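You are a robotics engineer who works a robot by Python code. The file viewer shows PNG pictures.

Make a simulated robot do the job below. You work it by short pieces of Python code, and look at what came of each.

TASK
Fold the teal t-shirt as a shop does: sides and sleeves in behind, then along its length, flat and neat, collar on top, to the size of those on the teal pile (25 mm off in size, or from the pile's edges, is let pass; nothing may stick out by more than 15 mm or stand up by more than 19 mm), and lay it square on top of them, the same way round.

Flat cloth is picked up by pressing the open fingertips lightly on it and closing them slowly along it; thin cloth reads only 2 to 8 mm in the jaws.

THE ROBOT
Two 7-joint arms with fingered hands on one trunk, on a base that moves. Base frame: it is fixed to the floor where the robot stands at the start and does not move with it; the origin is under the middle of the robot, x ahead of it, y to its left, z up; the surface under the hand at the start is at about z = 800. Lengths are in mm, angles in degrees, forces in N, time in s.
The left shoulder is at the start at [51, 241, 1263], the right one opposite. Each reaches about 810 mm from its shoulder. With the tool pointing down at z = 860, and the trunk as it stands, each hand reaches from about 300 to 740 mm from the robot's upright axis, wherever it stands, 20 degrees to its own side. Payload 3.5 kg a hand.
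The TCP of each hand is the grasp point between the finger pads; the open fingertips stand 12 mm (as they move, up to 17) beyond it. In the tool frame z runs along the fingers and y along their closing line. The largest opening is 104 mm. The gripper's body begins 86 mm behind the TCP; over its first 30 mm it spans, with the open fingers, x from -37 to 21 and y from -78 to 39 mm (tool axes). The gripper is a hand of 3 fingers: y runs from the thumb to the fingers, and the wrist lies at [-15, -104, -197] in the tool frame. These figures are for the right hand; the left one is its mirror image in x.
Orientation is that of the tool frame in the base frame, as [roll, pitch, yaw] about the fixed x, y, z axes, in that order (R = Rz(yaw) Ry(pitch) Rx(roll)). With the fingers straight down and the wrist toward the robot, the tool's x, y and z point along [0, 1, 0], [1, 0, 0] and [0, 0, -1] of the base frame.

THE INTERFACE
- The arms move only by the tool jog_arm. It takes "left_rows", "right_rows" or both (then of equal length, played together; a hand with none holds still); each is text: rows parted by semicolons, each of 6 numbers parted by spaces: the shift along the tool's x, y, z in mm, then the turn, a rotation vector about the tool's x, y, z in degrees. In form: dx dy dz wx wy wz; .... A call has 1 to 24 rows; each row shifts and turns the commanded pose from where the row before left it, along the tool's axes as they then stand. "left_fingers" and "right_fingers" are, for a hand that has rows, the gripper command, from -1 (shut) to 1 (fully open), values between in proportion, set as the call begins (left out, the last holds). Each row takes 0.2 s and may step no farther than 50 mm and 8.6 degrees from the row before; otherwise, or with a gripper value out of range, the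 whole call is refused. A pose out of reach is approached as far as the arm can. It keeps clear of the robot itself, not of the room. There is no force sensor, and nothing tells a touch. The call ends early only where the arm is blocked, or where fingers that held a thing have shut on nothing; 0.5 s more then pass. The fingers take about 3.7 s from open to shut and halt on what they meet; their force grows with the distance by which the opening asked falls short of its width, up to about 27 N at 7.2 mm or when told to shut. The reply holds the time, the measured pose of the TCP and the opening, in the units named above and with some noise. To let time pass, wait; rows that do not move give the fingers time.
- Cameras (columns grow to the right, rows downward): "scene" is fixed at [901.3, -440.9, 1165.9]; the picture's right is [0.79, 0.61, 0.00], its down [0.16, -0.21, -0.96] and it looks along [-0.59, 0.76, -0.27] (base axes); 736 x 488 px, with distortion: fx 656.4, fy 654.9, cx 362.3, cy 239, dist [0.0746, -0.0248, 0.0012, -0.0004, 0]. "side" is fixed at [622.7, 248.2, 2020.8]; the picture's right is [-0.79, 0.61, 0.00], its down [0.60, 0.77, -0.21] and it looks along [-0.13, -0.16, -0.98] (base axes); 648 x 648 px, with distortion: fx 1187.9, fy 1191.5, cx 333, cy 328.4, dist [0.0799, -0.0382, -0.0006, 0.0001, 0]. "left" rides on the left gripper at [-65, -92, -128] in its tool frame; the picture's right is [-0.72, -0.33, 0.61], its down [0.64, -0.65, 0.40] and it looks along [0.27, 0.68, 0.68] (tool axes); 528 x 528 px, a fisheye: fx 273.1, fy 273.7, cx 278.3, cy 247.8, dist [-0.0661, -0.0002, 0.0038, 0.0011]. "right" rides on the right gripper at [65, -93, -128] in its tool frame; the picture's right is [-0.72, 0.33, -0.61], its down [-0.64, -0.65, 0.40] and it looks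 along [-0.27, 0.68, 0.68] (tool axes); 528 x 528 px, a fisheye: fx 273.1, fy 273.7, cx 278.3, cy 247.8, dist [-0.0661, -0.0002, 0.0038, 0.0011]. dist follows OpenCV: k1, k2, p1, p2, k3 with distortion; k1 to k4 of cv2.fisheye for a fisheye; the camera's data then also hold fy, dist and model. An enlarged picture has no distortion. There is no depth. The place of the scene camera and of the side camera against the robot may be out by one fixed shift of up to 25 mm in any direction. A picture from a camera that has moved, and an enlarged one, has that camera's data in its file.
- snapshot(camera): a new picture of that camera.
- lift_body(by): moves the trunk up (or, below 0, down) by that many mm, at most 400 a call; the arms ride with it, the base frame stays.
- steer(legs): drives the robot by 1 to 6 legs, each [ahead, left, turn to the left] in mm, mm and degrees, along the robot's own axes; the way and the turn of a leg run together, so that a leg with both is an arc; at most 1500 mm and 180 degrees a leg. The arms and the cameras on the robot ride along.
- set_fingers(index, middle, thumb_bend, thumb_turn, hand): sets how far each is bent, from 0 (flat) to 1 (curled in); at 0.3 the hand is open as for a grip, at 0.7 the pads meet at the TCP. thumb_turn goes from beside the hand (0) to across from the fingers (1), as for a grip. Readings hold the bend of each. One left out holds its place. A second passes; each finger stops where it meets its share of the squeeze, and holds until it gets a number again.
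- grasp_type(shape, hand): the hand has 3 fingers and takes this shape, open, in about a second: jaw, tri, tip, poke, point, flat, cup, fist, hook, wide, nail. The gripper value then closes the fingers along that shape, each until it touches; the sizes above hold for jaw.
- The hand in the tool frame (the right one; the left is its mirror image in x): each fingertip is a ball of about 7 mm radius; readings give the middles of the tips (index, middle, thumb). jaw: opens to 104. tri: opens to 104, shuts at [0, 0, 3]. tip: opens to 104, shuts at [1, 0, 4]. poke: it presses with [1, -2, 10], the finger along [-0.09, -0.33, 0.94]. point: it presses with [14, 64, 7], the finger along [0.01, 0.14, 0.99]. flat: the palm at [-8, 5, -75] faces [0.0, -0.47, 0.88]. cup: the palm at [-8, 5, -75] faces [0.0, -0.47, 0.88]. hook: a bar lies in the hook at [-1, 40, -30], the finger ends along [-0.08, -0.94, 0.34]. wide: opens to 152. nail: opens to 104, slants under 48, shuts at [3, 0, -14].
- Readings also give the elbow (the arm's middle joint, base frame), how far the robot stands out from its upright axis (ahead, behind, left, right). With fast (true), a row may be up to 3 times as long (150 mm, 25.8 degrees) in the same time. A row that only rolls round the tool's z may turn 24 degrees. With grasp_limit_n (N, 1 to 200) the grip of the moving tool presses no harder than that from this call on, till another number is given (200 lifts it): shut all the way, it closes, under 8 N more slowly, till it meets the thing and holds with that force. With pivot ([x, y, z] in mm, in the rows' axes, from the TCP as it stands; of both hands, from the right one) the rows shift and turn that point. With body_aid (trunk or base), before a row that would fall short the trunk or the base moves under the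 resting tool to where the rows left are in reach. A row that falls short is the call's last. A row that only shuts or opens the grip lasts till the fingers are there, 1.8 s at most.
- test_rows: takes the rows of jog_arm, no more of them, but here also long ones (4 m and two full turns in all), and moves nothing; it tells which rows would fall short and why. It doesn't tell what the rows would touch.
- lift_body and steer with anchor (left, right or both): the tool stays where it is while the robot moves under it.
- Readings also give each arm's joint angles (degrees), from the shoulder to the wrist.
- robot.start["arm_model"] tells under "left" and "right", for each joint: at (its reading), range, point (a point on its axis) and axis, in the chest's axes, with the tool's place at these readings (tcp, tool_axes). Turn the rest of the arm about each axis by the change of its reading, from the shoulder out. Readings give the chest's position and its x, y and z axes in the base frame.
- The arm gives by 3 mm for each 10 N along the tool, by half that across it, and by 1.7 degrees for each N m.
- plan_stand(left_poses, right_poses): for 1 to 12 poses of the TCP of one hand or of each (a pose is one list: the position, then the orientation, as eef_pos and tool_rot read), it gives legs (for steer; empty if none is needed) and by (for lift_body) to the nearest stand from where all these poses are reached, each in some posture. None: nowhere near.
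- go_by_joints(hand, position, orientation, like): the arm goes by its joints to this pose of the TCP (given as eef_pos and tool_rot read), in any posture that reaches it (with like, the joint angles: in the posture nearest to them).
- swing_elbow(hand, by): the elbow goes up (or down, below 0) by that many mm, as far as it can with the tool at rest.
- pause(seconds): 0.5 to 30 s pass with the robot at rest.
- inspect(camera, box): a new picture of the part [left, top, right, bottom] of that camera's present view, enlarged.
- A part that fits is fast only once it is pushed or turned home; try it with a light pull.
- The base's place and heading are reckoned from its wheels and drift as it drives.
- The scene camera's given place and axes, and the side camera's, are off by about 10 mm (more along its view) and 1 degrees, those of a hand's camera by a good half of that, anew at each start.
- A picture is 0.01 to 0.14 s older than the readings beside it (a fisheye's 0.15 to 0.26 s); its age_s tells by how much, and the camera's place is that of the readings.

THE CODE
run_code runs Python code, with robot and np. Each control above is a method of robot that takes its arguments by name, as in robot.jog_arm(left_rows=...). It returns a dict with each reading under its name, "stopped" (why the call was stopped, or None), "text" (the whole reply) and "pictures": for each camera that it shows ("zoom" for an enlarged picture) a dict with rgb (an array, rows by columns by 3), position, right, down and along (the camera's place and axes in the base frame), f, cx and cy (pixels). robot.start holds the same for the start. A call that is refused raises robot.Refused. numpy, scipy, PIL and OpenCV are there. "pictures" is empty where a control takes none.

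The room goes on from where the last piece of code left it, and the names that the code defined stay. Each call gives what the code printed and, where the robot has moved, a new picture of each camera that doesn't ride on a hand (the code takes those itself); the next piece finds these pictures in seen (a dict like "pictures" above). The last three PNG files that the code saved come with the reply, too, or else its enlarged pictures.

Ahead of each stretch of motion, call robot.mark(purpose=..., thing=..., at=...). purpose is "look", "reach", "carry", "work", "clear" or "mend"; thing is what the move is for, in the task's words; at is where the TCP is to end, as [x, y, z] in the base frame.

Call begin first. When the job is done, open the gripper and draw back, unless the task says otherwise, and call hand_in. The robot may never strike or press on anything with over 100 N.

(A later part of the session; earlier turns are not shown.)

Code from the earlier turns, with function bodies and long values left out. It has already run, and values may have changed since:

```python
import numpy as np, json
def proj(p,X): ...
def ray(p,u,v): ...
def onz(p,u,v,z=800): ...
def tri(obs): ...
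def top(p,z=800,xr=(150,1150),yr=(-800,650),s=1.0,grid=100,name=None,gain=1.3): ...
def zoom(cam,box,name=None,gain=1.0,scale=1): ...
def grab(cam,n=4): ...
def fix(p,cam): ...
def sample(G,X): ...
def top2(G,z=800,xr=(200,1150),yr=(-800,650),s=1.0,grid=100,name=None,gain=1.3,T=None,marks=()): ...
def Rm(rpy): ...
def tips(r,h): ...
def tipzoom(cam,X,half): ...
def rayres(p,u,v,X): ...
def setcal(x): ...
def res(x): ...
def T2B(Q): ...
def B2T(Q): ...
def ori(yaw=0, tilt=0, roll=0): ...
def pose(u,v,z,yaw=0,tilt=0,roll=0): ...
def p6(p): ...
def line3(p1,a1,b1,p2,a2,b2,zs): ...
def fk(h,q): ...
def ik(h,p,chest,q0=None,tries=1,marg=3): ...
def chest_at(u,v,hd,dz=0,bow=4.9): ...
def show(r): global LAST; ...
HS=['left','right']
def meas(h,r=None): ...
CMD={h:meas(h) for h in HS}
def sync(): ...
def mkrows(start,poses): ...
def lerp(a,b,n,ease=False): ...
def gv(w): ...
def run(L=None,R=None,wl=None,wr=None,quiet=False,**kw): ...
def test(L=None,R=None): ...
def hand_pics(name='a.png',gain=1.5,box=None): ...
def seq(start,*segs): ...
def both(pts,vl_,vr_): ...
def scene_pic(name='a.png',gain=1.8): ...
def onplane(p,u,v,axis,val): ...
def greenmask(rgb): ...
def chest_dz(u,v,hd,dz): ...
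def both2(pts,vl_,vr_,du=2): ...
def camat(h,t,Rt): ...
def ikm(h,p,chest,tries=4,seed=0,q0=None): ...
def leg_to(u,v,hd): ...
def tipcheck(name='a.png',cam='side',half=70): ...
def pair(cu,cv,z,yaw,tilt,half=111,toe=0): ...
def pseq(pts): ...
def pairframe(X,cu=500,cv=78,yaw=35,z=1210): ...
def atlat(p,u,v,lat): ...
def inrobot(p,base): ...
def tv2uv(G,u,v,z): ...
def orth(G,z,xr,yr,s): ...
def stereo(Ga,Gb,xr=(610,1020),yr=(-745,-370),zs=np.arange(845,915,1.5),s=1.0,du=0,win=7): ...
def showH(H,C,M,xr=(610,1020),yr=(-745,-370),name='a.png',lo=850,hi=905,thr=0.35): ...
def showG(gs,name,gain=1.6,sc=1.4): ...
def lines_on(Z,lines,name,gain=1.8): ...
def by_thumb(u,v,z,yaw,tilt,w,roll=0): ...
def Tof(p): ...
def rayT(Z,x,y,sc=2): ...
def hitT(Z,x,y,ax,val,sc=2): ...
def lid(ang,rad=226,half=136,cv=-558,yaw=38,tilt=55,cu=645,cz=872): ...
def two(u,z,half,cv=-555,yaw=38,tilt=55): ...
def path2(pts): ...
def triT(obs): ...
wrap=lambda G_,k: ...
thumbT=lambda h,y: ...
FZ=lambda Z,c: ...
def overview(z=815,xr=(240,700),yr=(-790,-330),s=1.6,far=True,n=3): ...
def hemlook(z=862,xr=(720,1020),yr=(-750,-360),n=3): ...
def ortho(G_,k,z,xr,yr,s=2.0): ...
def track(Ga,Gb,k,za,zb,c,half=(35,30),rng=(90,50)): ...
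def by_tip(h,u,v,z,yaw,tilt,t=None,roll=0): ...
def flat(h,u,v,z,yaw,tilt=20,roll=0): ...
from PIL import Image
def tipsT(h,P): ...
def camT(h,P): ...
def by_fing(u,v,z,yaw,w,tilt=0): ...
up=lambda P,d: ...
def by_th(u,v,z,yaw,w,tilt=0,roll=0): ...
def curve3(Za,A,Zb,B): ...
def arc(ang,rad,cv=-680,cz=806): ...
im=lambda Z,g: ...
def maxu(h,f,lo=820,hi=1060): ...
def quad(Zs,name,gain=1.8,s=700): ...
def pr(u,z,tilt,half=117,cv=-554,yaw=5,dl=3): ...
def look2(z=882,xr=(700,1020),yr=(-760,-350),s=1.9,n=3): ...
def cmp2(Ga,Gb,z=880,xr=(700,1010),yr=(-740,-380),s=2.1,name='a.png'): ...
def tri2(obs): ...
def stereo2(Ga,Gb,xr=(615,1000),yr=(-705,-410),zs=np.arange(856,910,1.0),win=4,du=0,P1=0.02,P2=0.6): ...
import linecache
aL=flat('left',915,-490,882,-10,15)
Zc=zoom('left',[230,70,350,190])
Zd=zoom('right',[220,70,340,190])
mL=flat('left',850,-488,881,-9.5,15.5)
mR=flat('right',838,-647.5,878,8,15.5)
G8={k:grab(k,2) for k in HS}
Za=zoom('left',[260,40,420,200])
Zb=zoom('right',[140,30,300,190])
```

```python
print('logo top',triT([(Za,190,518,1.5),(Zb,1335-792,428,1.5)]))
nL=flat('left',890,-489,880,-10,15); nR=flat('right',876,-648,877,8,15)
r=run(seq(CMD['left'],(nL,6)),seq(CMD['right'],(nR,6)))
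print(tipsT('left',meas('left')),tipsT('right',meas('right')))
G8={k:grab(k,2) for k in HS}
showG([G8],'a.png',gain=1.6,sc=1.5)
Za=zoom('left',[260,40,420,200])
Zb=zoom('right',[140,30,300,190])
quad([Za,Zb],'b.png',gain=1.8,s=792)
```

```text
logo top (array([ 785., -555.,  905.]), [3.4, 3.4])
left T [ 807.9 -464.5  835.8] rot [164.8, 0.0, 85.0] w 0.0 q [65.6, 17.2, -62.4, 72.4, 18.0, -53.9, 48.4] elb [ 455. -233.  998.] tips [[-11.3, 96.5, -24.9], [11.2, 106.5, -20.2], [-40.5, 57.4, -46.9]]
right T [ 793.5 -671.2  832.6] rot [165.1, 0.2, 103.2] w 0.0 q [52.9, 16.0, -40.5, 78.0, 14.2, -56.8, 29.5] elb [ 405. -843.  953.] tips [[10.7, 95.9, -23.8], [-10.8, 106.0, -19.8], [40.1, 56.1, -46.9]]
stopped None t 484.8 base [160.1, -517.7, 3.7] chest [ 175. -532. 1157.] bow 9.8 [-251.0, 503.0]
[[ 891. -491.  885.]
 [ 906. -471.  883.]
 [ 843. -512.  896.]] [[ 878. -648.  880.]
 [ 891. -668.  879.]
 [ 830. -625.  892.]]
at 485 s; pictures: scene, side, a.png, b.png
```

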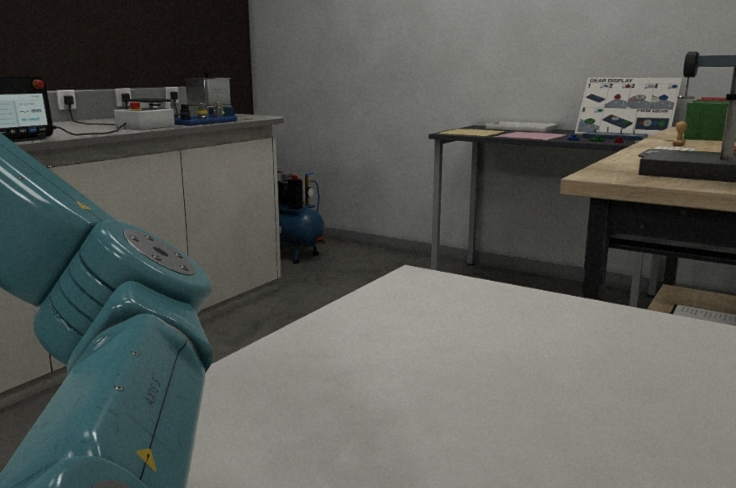

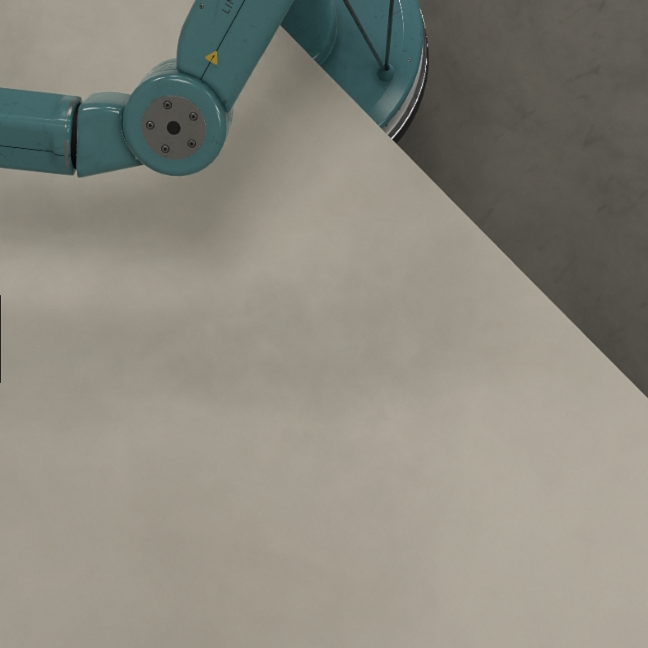

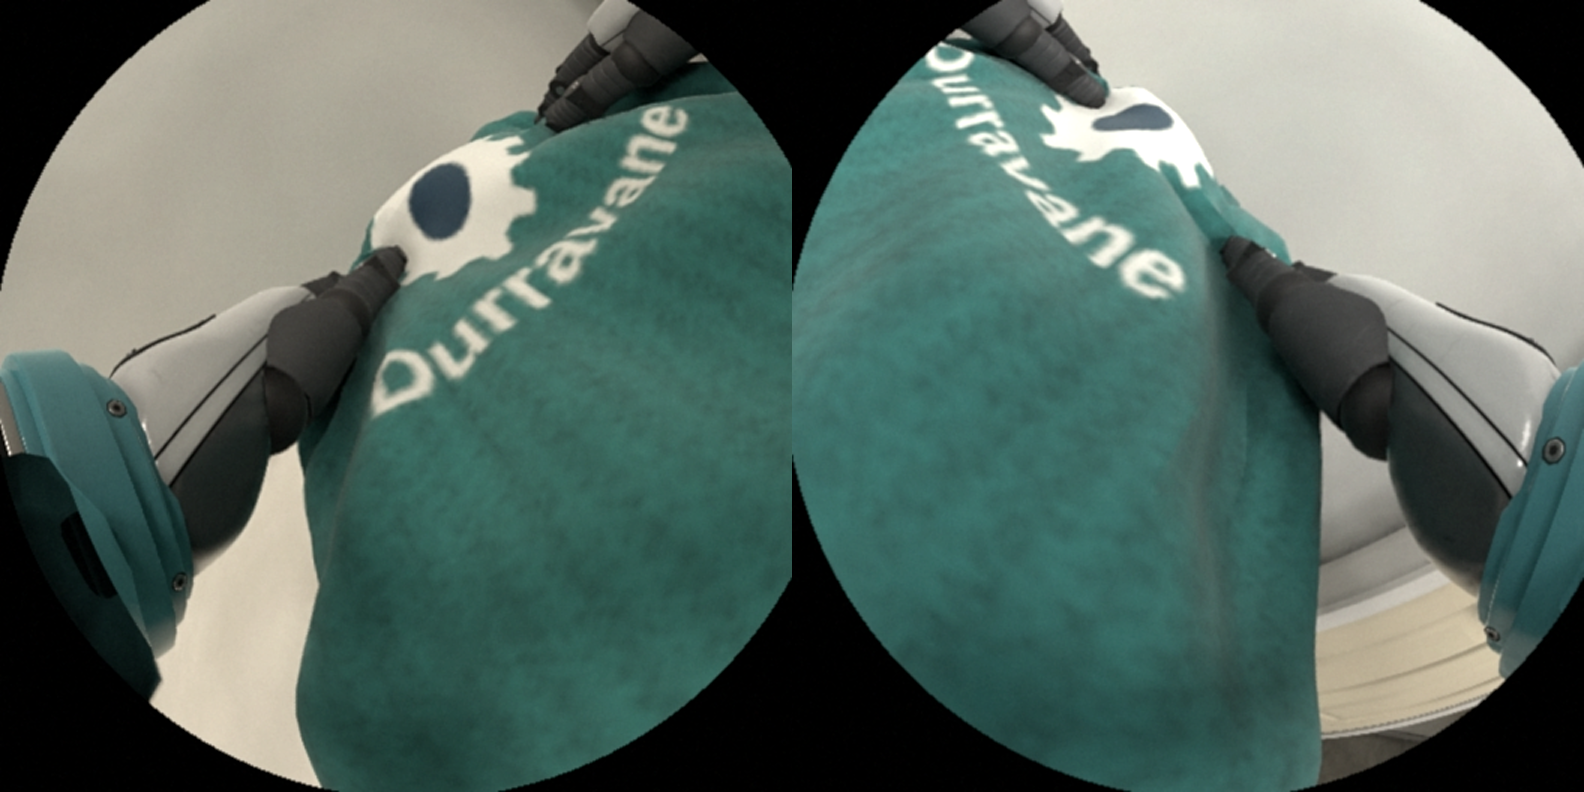

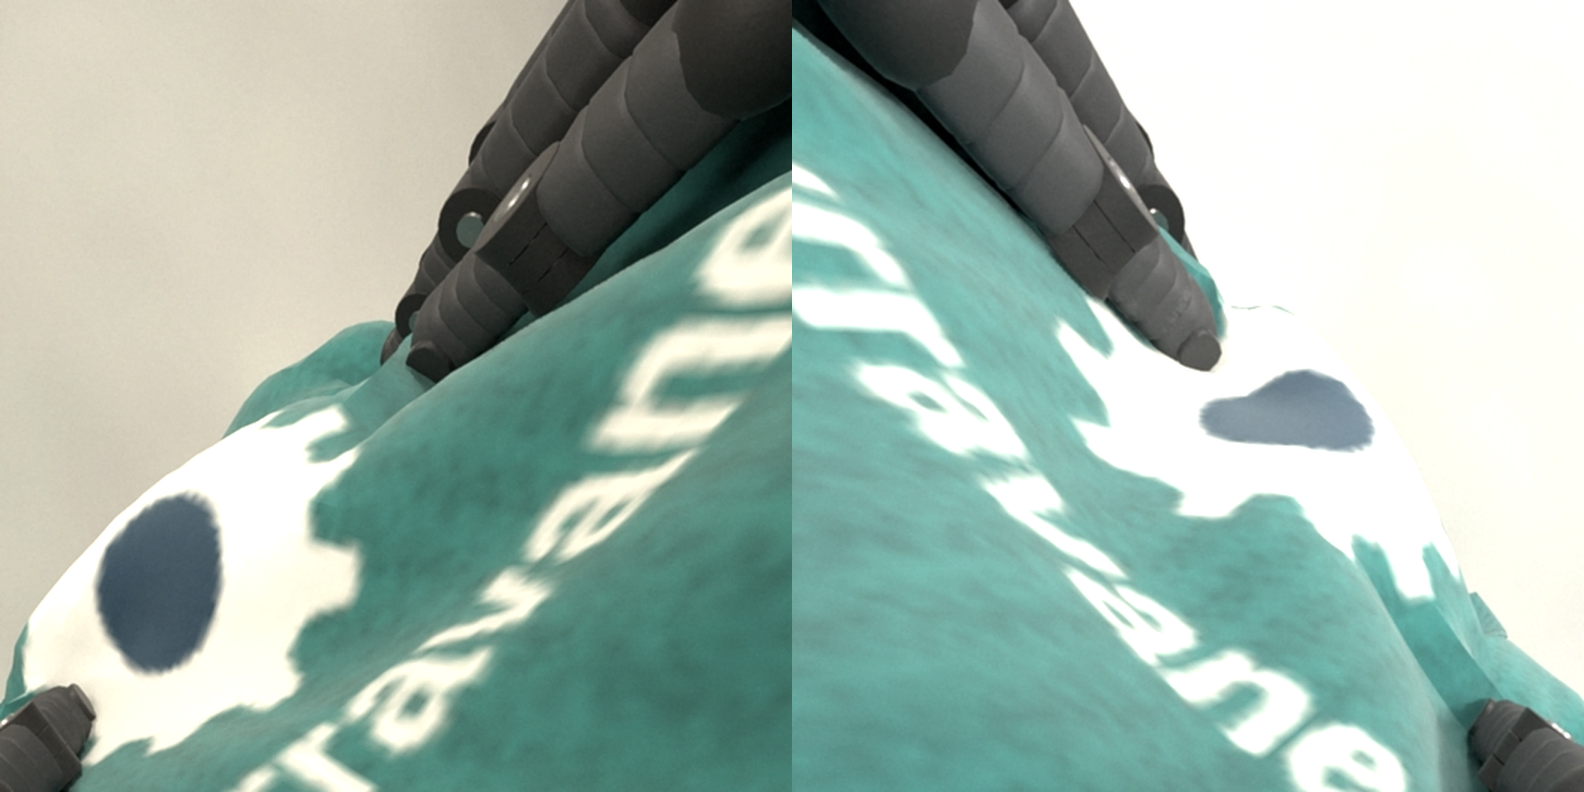

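```python
print('logo',triT([(Za,160,583,1.5),(Zb,1295-792,414,1.5)]))
nL=flat('left',915,-490,880,-10,15); nR=flat('right',900,-648,877,8,15)
r=run(seq(CMD['left'],(nL,5)),seq(CMD['right'],(nR,5)))
print(tipsT('left',meas('left')),tipsT('right',meas('right')))
G8={k:grab(k,2) for k in HS}
showG([G8],'a.png',gain=1.6,sc=1.5)
Za=zoom('left',[240,40,420,220])
Zb=zoom('right',[140,30,320,210])
quad([Za,Zb],'b.png',gain=1.8,s=792)
```

```text
logo (array([ 829., -545.,  899.]), [3.1, 3.1])
left T [ 832.8 -465.6  835.8] rot [164.8, 0.0, 85.0] w 0.0 q [68.2, 13.5, -62.1, 62.7, 20.3, -49.4, 44.8] elb [ 464. -253. 1009.] tips [[-11.3, 96.5, -24.9], [11.0, 105.9, -19.3], [-42.4, 56.5, -46.6]]
right T [ 818.1 -670.5  832.9] rot [165.1, 0.2, 103.2] w 0.0 q [56.8, 13.3, -40.5, 69.2, 15.7, -53.1, 27.0] elb [ 420. -829.  966.] tips [[10.7, 95.9, -23.8], [-10.8, 106.0, -19.8], [40.1, 56.1, -46.9]]
stopped None t 486.4 base [160.2, -517.7, 3.7] chest [ 175. -531. 1157.] bow 9.8 [-251.0, 503.0]
[[ 916. -492.  885.]
 [ 930. -472.  882.]
 [ 867. -515.  896.]] [[ 902. -648.  881.]
 [ 916. -667.  879.]
 [ 854. -625.  893.]]
at 486 s; pictures: scene, side, a.png, b.png
```

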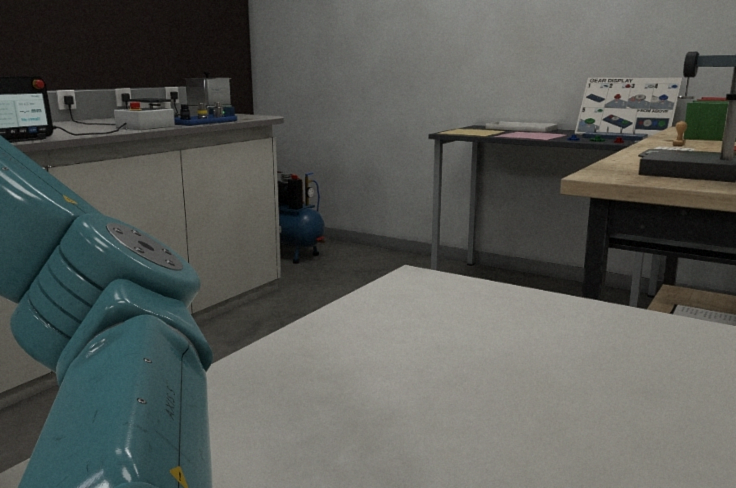

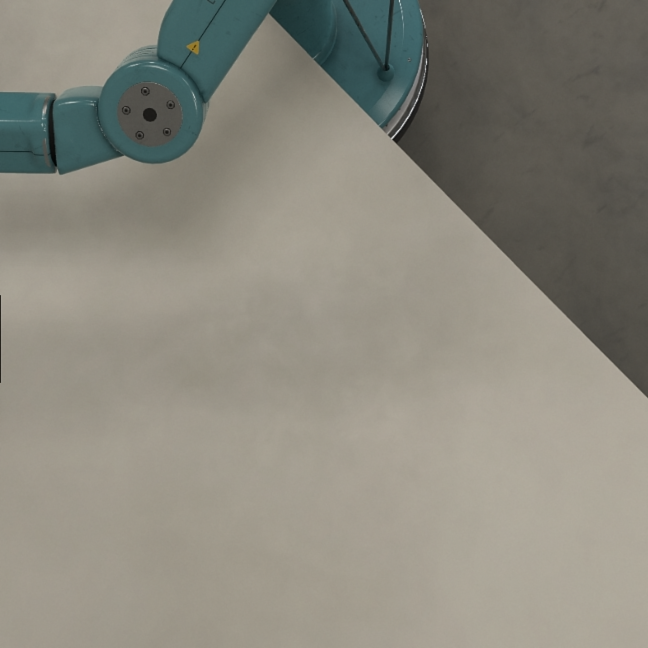

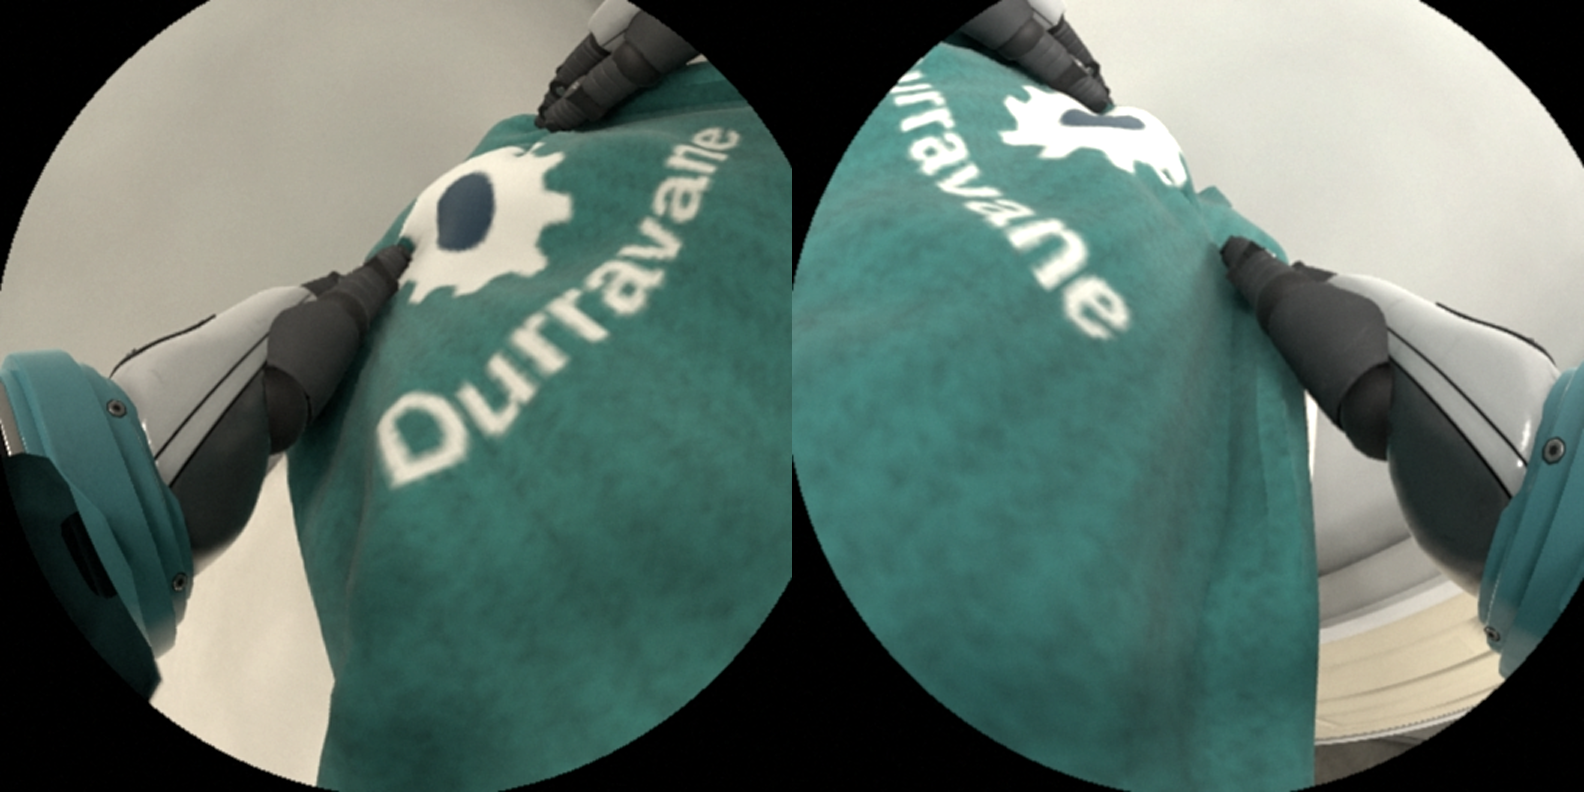

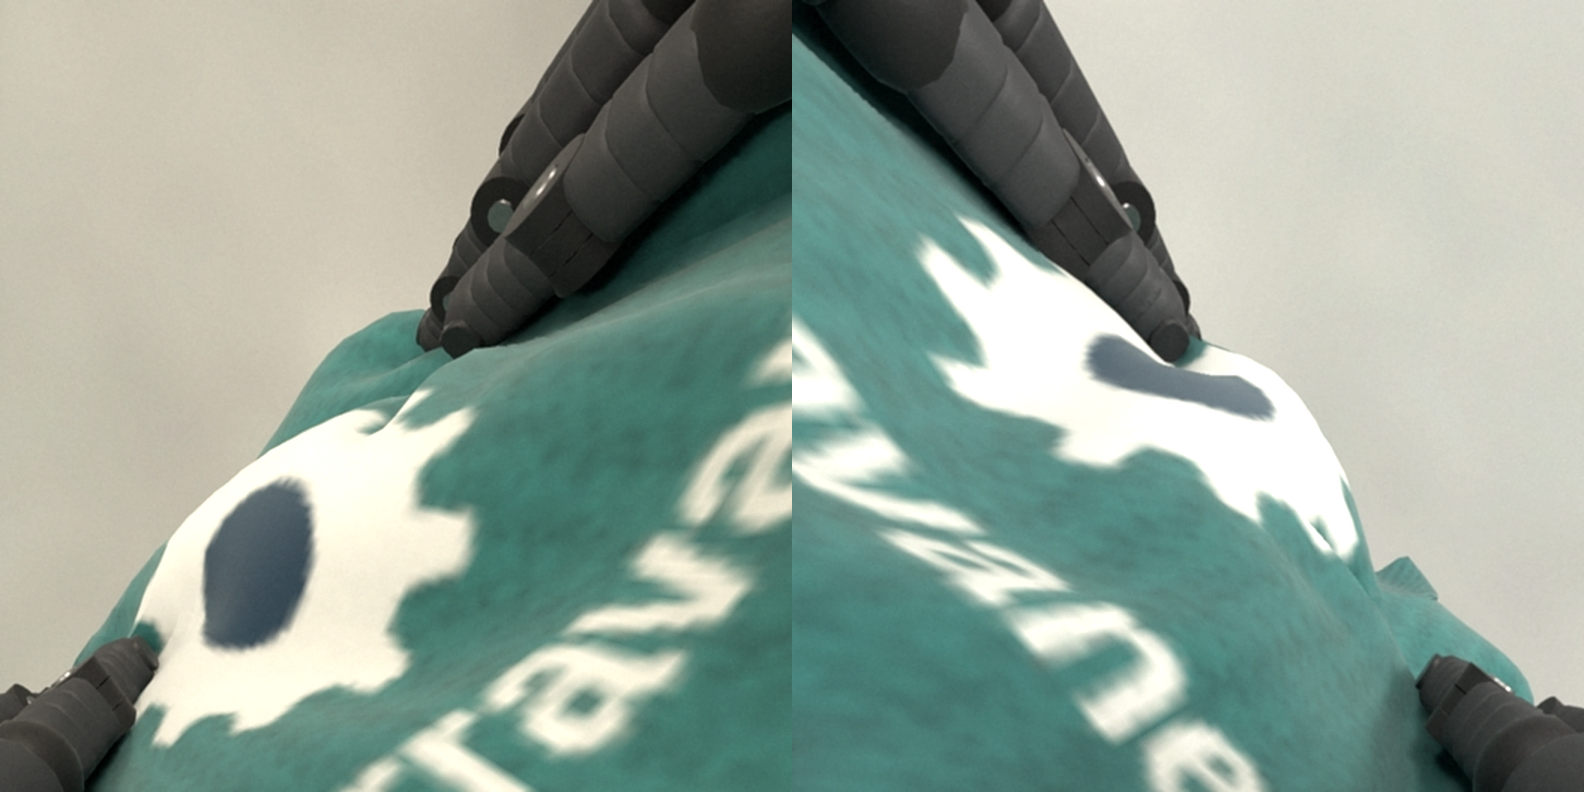

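```python
print('logo',triT([(Za,260,565,1.5),(Zb,1190-792,385,1.5)]))
PL=pose(790,-405,965,-3,3); PR=pose(790,-709,965,3,3)
L=seq(CMD['left'],(up(CMD['left'],45),3),(PL,5)); R=seq(CMD['right'],(up(CMD['right'],45),3),(PR,5))
test(L,R)
robot.mark(purpose='look',thing='teal t-shirt',at=[float(x) for x in PL[0]])
run(L,R)
def survey(n=4,du=2,xr=(615,1000),lo=865,hi=905):
    G={'left':grab('left',n),'right':grab('right',n)}
    showG([G],'a.png',gain=1.6,sc=1.5)
    Image.fromarray(np.hstack([np.array(top2(G[k],z=880,xr=(600,1020),yr=(-730,-390),s=2.2,grid=25,T=T2B,name=None,gain=1.8)) for k in ['left','right']])).save('b.png')
    yr=(-705,-410)
    H,C,M=stereo2(G['left'],G['right'],xr,yr,np.arange(856,920,1.0),du=du)
    showH(H,C,M,xr,yr,'c.png',lo=lo,hi=hi,thr=0.5)
    return G,H,C,M
G,H,C,M=survey()
```

```text
logo (array([ 831., -545.,  895.]), [2.7, 2.7])
every row is in reach
left fingertips at the last pose, as now bent (base frame): [[919.0, -340.0, 995.0], [927.0, -317.0, 989.0], [878.0, -372.0, 1014.0]]
right fingertips at the last pose, as now bent (base frame): [[944.0, -611.0, 994.0], [957.0, -632.0, 991.0], [899.0, -588.0, 1015.0]]
left T [ 789.5 -405.1  964.3] rot [177.1, 0.1, 92.3] w 0.0 q [79.6, 22.5, -55.6, 79.3, 37.9, -81.2, 42.1] elb [ 479. -205. 1069.] tips [[-11.3, 96.5, -24.9], [11.0, 105.9, -19.3], [-40.1, 57.1, -46.5]]
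right T [ 790.  -709.2  964.8] rot [177.0, -0.1, 98.1] w 96.0 q [70.9, 16.6, -36.0, 77.4, 27.9, -85.0, 25.8] elb [ 456. -850. 1031.] tips [[11.3, 96.2, -25.8], [-10.8, 106.0, -19.8], [40.1, 56.1, -46.9]]
stopped None t 488.5 base [160.1, -517.7, 3.7] chest [ 176. -532. 1156.] bow 9.8 [-251.0, 503.0]
at 488 s; pictures: scene, side, a.png, b.png, c.png
```

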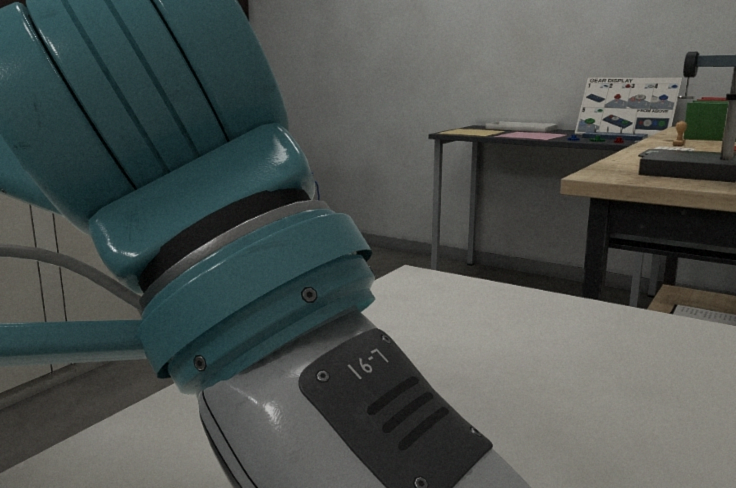

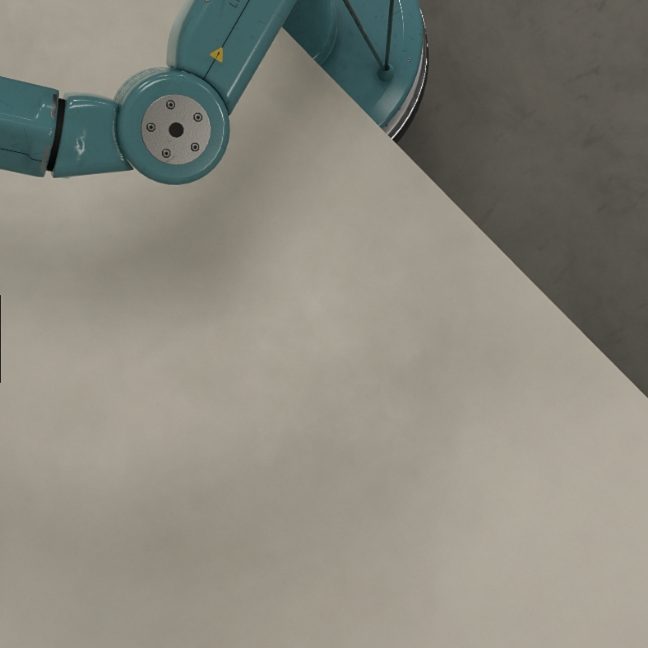

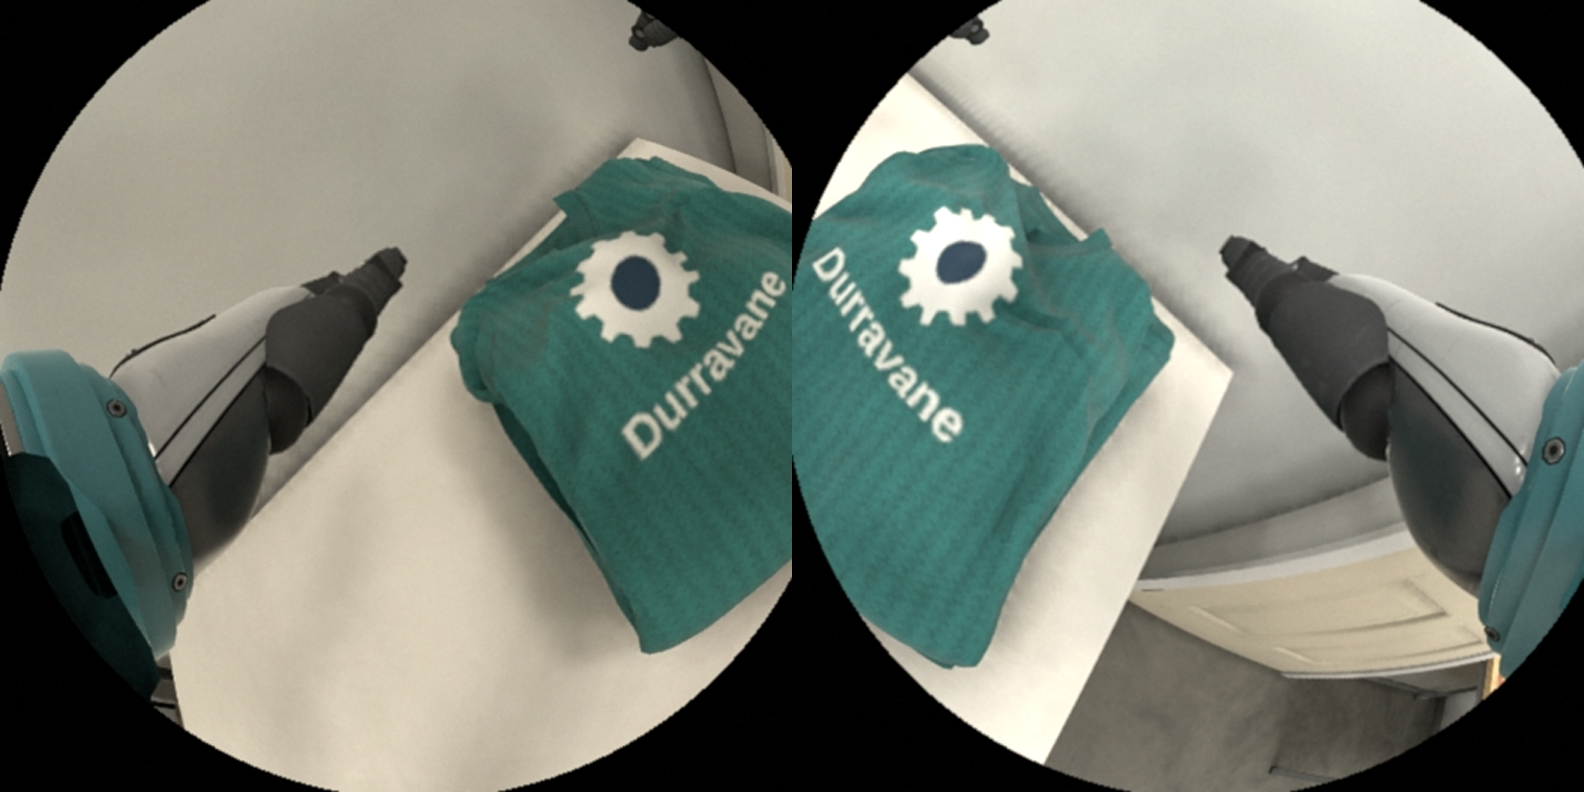

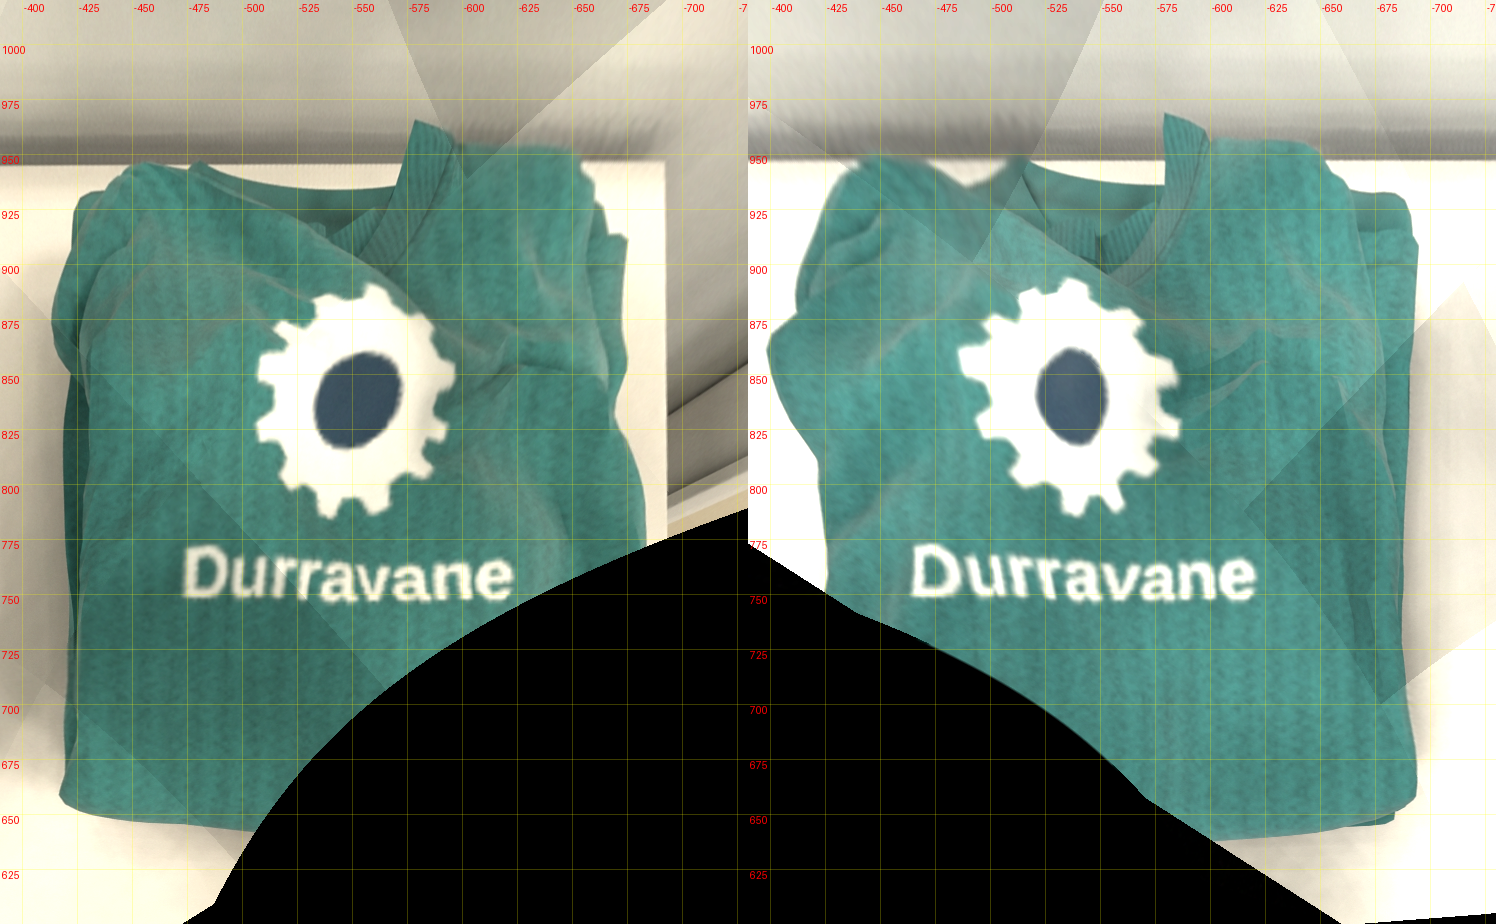

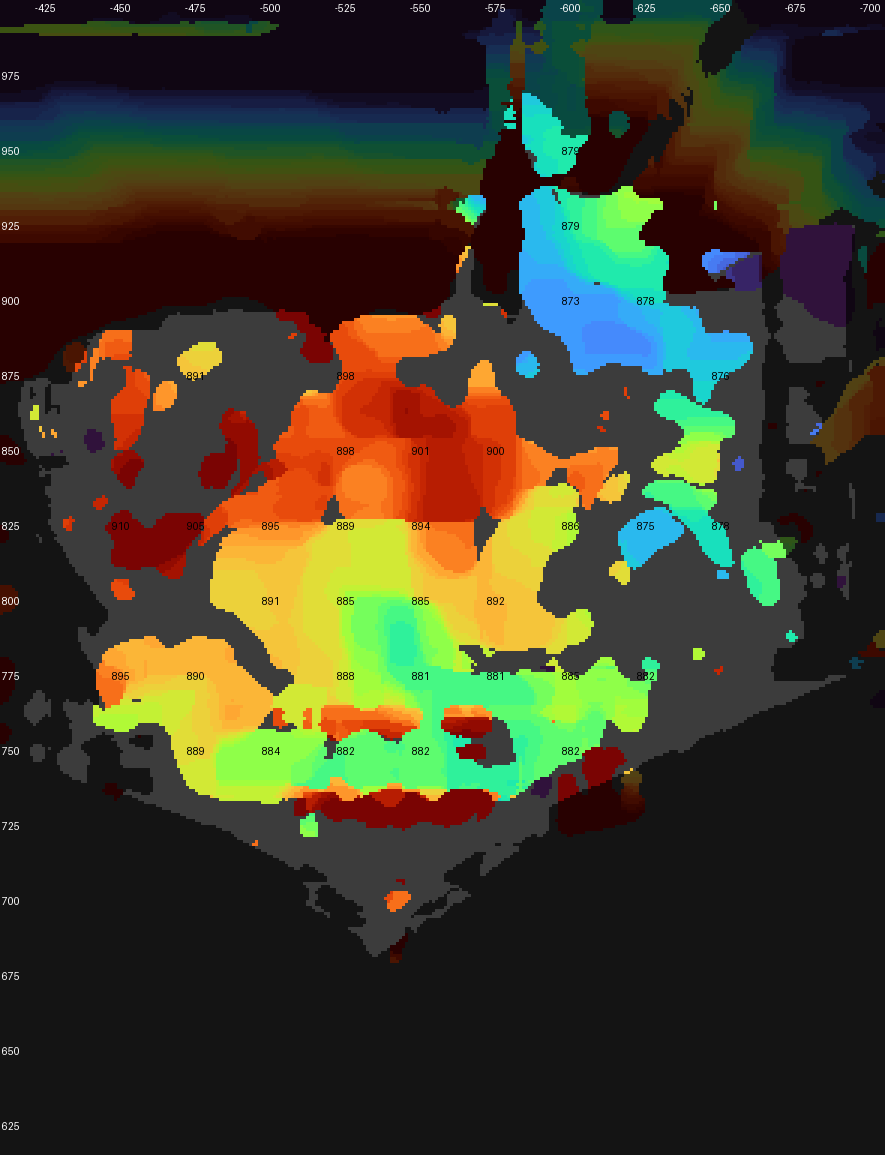

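```python
Za=zoom('left',[280,160,400,300])
Zb=zoom('right',[50,80,190,200])
quad([Za,Zb],'a.png',gain=1.9,s=792)
Zc=zoom('left',[350,85,480,195])
Zd=zoom('right',[150,140,270,310])
quad([Zc,Zd],'b.png',gain=1.9,s=792)
Ze=zoom('left',[295,220,395,360])
Zf=zoom('right',[110,100,230,200])
quad([Ze,Zf],'c.png',gain=2.2,s=792)
```

```text
at 488 s; pictures: a.png, b.png, c.png
```

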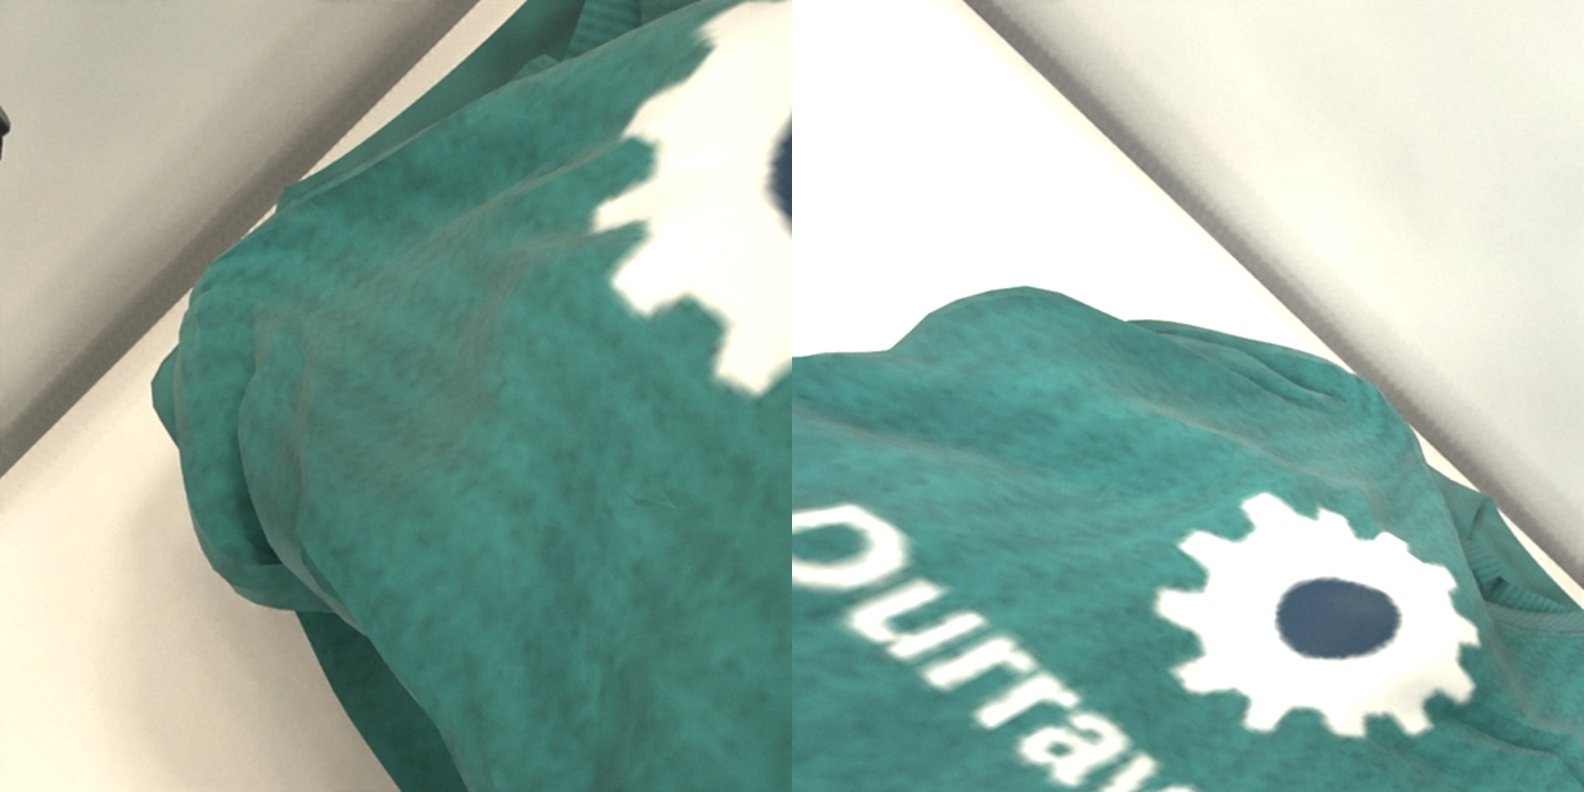

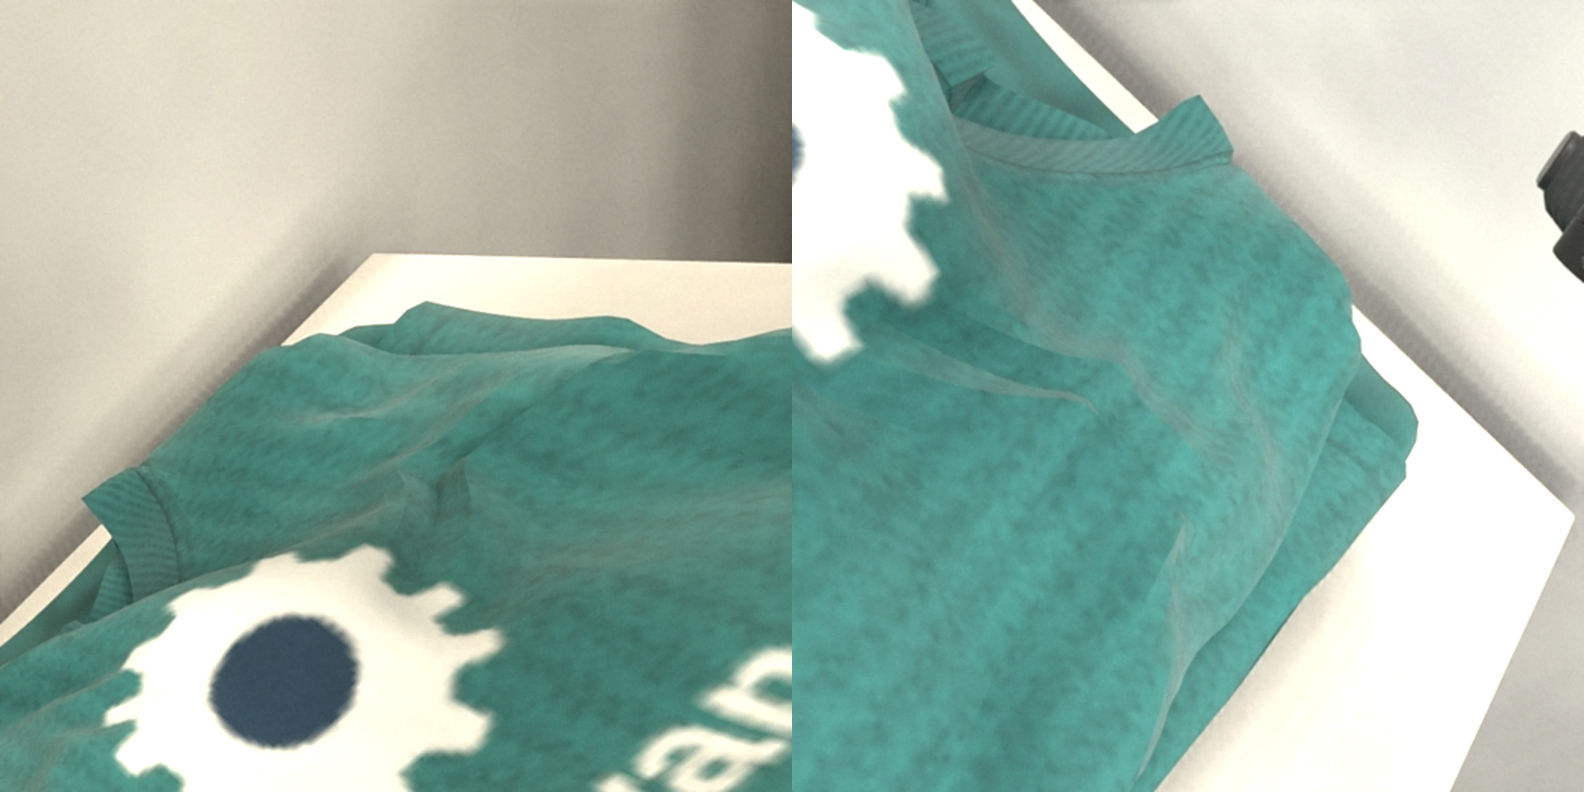

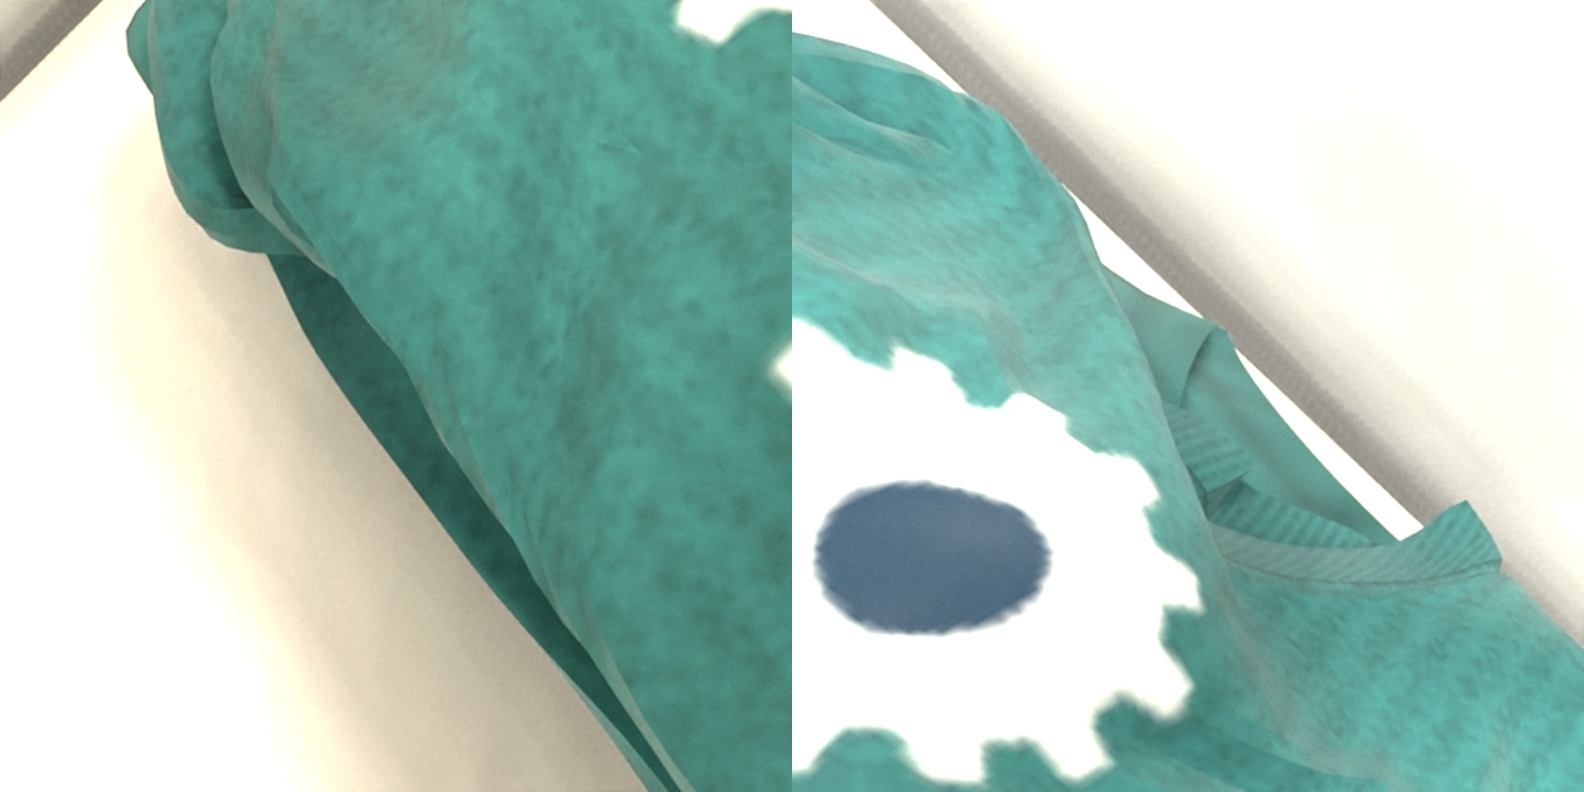

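```python
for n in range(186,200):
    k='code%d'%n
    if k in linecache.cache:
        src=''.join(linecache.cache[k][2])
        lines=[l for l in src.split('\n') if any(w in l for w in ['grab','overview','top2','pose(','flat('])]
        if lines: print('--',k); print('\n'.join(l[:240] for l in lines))
def isG(x): return isinstance(x,dict) and 'base' in x
for n,x in list(globals().items()):
    try:
        if isG(x): print(n,'single',np.round(B2T(x['base']['position'])))
        elif isinstance(x,dict) and len(x) and all(isG(y) for y in x.values()): print(n,{k:np.round(B2T(y['base']['position'])).tolist() for k,y in x.items()})
    except Exception as e: pass
import os;print(os.getcwd(),len(os.listdir('.')),sorted(os.listdir('.'))[-60:])
```

```text
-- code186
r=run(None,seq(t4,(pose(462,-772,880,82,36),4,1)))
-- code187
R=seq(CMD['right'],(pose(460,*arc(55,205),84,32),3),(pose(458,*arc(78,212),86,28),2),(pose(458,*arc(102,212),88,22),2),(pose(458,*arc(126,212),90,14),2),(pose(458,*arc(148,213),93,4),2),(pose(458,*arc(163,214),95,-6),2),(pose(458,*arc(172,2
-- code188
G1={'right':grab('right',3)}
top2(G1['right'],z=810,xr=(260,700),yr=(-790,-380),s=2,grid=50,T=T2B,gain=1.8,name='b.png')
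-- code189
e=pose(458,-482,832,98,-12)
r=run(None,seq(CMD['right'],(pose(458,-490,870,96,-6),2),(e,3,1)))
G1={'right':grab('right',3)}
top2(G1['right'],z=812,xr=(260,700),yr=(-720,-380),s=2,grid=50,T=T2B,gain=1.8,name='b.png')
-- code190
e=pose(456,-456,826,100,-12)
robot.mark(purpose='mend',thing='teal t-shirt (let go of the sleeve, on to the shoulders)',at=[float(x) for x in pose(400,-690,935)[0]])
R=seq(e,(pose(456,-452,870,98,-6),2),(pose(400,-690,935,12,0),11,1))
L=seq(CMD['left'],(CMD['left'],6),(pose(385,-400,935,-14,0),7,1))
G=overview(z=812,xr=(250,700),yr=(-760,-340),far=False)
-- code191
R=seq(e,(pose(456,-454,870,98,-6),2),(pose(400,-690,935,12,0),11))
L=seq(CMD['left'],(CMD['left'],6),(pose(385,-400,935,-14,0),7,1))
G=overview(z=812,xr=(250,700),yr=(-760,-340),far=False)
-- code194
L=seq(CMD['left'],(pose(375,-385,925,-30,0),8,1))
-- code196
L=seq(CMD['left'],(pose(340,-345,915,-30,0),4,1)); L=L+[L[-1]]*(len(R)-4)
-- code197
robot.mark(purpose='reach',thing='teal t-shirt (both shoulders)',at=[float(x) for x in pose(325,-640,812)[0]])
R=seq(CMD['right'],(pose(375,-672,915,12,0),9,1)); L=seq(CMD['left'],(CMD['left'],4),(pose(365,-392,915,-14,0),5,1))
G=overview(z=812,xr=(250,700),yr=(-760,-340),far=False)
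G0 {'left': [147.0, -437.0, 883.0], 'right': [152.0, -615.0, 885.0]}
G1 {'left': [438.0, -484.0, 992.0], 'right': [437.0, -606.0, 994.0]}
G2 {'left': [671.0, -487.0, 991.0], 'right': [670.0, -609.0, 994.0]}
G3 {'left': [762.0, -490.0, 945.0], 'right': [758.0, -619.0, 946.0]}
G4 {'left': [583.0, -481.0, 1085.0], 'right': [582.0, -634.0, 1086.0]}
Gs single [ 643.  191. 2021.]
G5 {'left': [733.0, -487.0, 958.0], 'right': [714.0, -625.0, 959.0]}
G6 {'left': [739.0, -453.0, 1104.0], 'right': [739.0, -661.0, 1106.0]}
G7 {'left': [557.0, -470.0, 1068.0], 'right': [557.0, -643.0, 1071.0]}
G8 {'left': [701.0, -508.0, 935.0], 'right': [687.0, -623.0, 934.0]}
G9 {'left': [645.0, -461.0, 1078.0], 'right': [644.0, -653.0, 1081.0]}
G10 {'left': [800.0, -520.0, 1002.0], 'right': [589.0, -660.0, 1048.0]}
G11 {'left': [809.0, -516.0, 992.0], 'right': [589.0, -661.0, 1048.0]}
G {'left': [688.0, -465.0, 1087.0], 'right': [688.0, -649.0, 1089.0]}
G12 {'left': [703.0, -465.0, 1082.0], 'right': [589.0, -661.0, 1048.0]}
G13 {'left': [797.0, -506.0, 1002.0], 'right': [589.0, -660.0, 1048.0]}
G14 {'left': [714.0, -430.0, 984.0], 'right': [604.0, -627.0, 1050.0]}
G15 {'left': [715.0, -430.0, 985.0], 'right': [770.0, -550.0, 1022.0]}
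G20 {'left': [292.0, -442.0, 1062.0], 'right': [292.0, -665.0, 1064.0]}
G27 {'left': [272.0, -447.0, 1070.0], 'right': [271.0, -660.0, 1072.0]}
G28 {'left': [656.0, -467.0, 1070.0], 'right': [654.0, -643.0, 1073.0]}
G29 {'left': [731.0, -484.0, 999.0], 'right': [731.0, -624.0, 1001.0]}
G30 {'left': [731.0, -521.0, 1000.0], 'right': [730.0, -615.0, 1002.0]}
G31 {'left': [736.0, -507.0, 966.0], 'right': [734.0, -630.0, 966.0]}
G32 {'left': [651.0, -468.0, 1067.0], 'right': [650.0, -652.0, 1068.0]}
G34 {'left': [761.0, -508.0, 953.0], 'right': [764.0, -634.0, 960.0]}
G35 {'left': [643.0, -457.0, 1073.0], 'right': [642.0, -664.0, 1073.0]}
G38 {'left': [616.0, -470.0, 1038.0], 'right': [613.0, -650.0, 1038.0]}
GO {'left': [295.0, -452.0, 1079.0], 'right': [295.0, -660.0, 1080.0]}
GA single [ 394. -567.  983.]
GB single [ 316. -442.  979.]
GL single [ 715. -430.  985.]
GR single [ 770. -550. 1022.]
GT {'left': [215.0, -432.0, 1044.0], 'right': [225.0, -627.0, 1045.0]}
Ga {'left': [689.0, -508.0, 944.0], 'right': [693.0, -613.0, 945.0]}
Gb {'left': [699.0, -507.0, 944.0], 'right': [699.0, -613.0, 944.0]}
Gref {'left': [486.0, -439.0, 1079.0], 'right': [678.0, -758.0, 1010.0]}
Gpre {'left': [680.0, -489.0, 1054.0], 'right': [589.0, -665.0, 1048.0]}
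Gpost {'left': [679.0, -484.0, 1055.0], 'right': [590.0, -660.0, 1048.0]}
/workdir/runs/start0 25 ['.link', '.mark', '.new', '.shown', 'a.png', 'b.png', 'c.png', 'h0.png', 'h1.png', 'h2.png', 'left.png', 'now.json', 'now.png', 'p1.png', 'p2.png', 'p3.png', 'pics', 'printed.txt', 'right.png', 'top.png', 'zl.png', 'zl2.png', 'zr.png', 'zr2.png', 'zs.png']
at 488 s; pictures: none, as the robot has not moved
```

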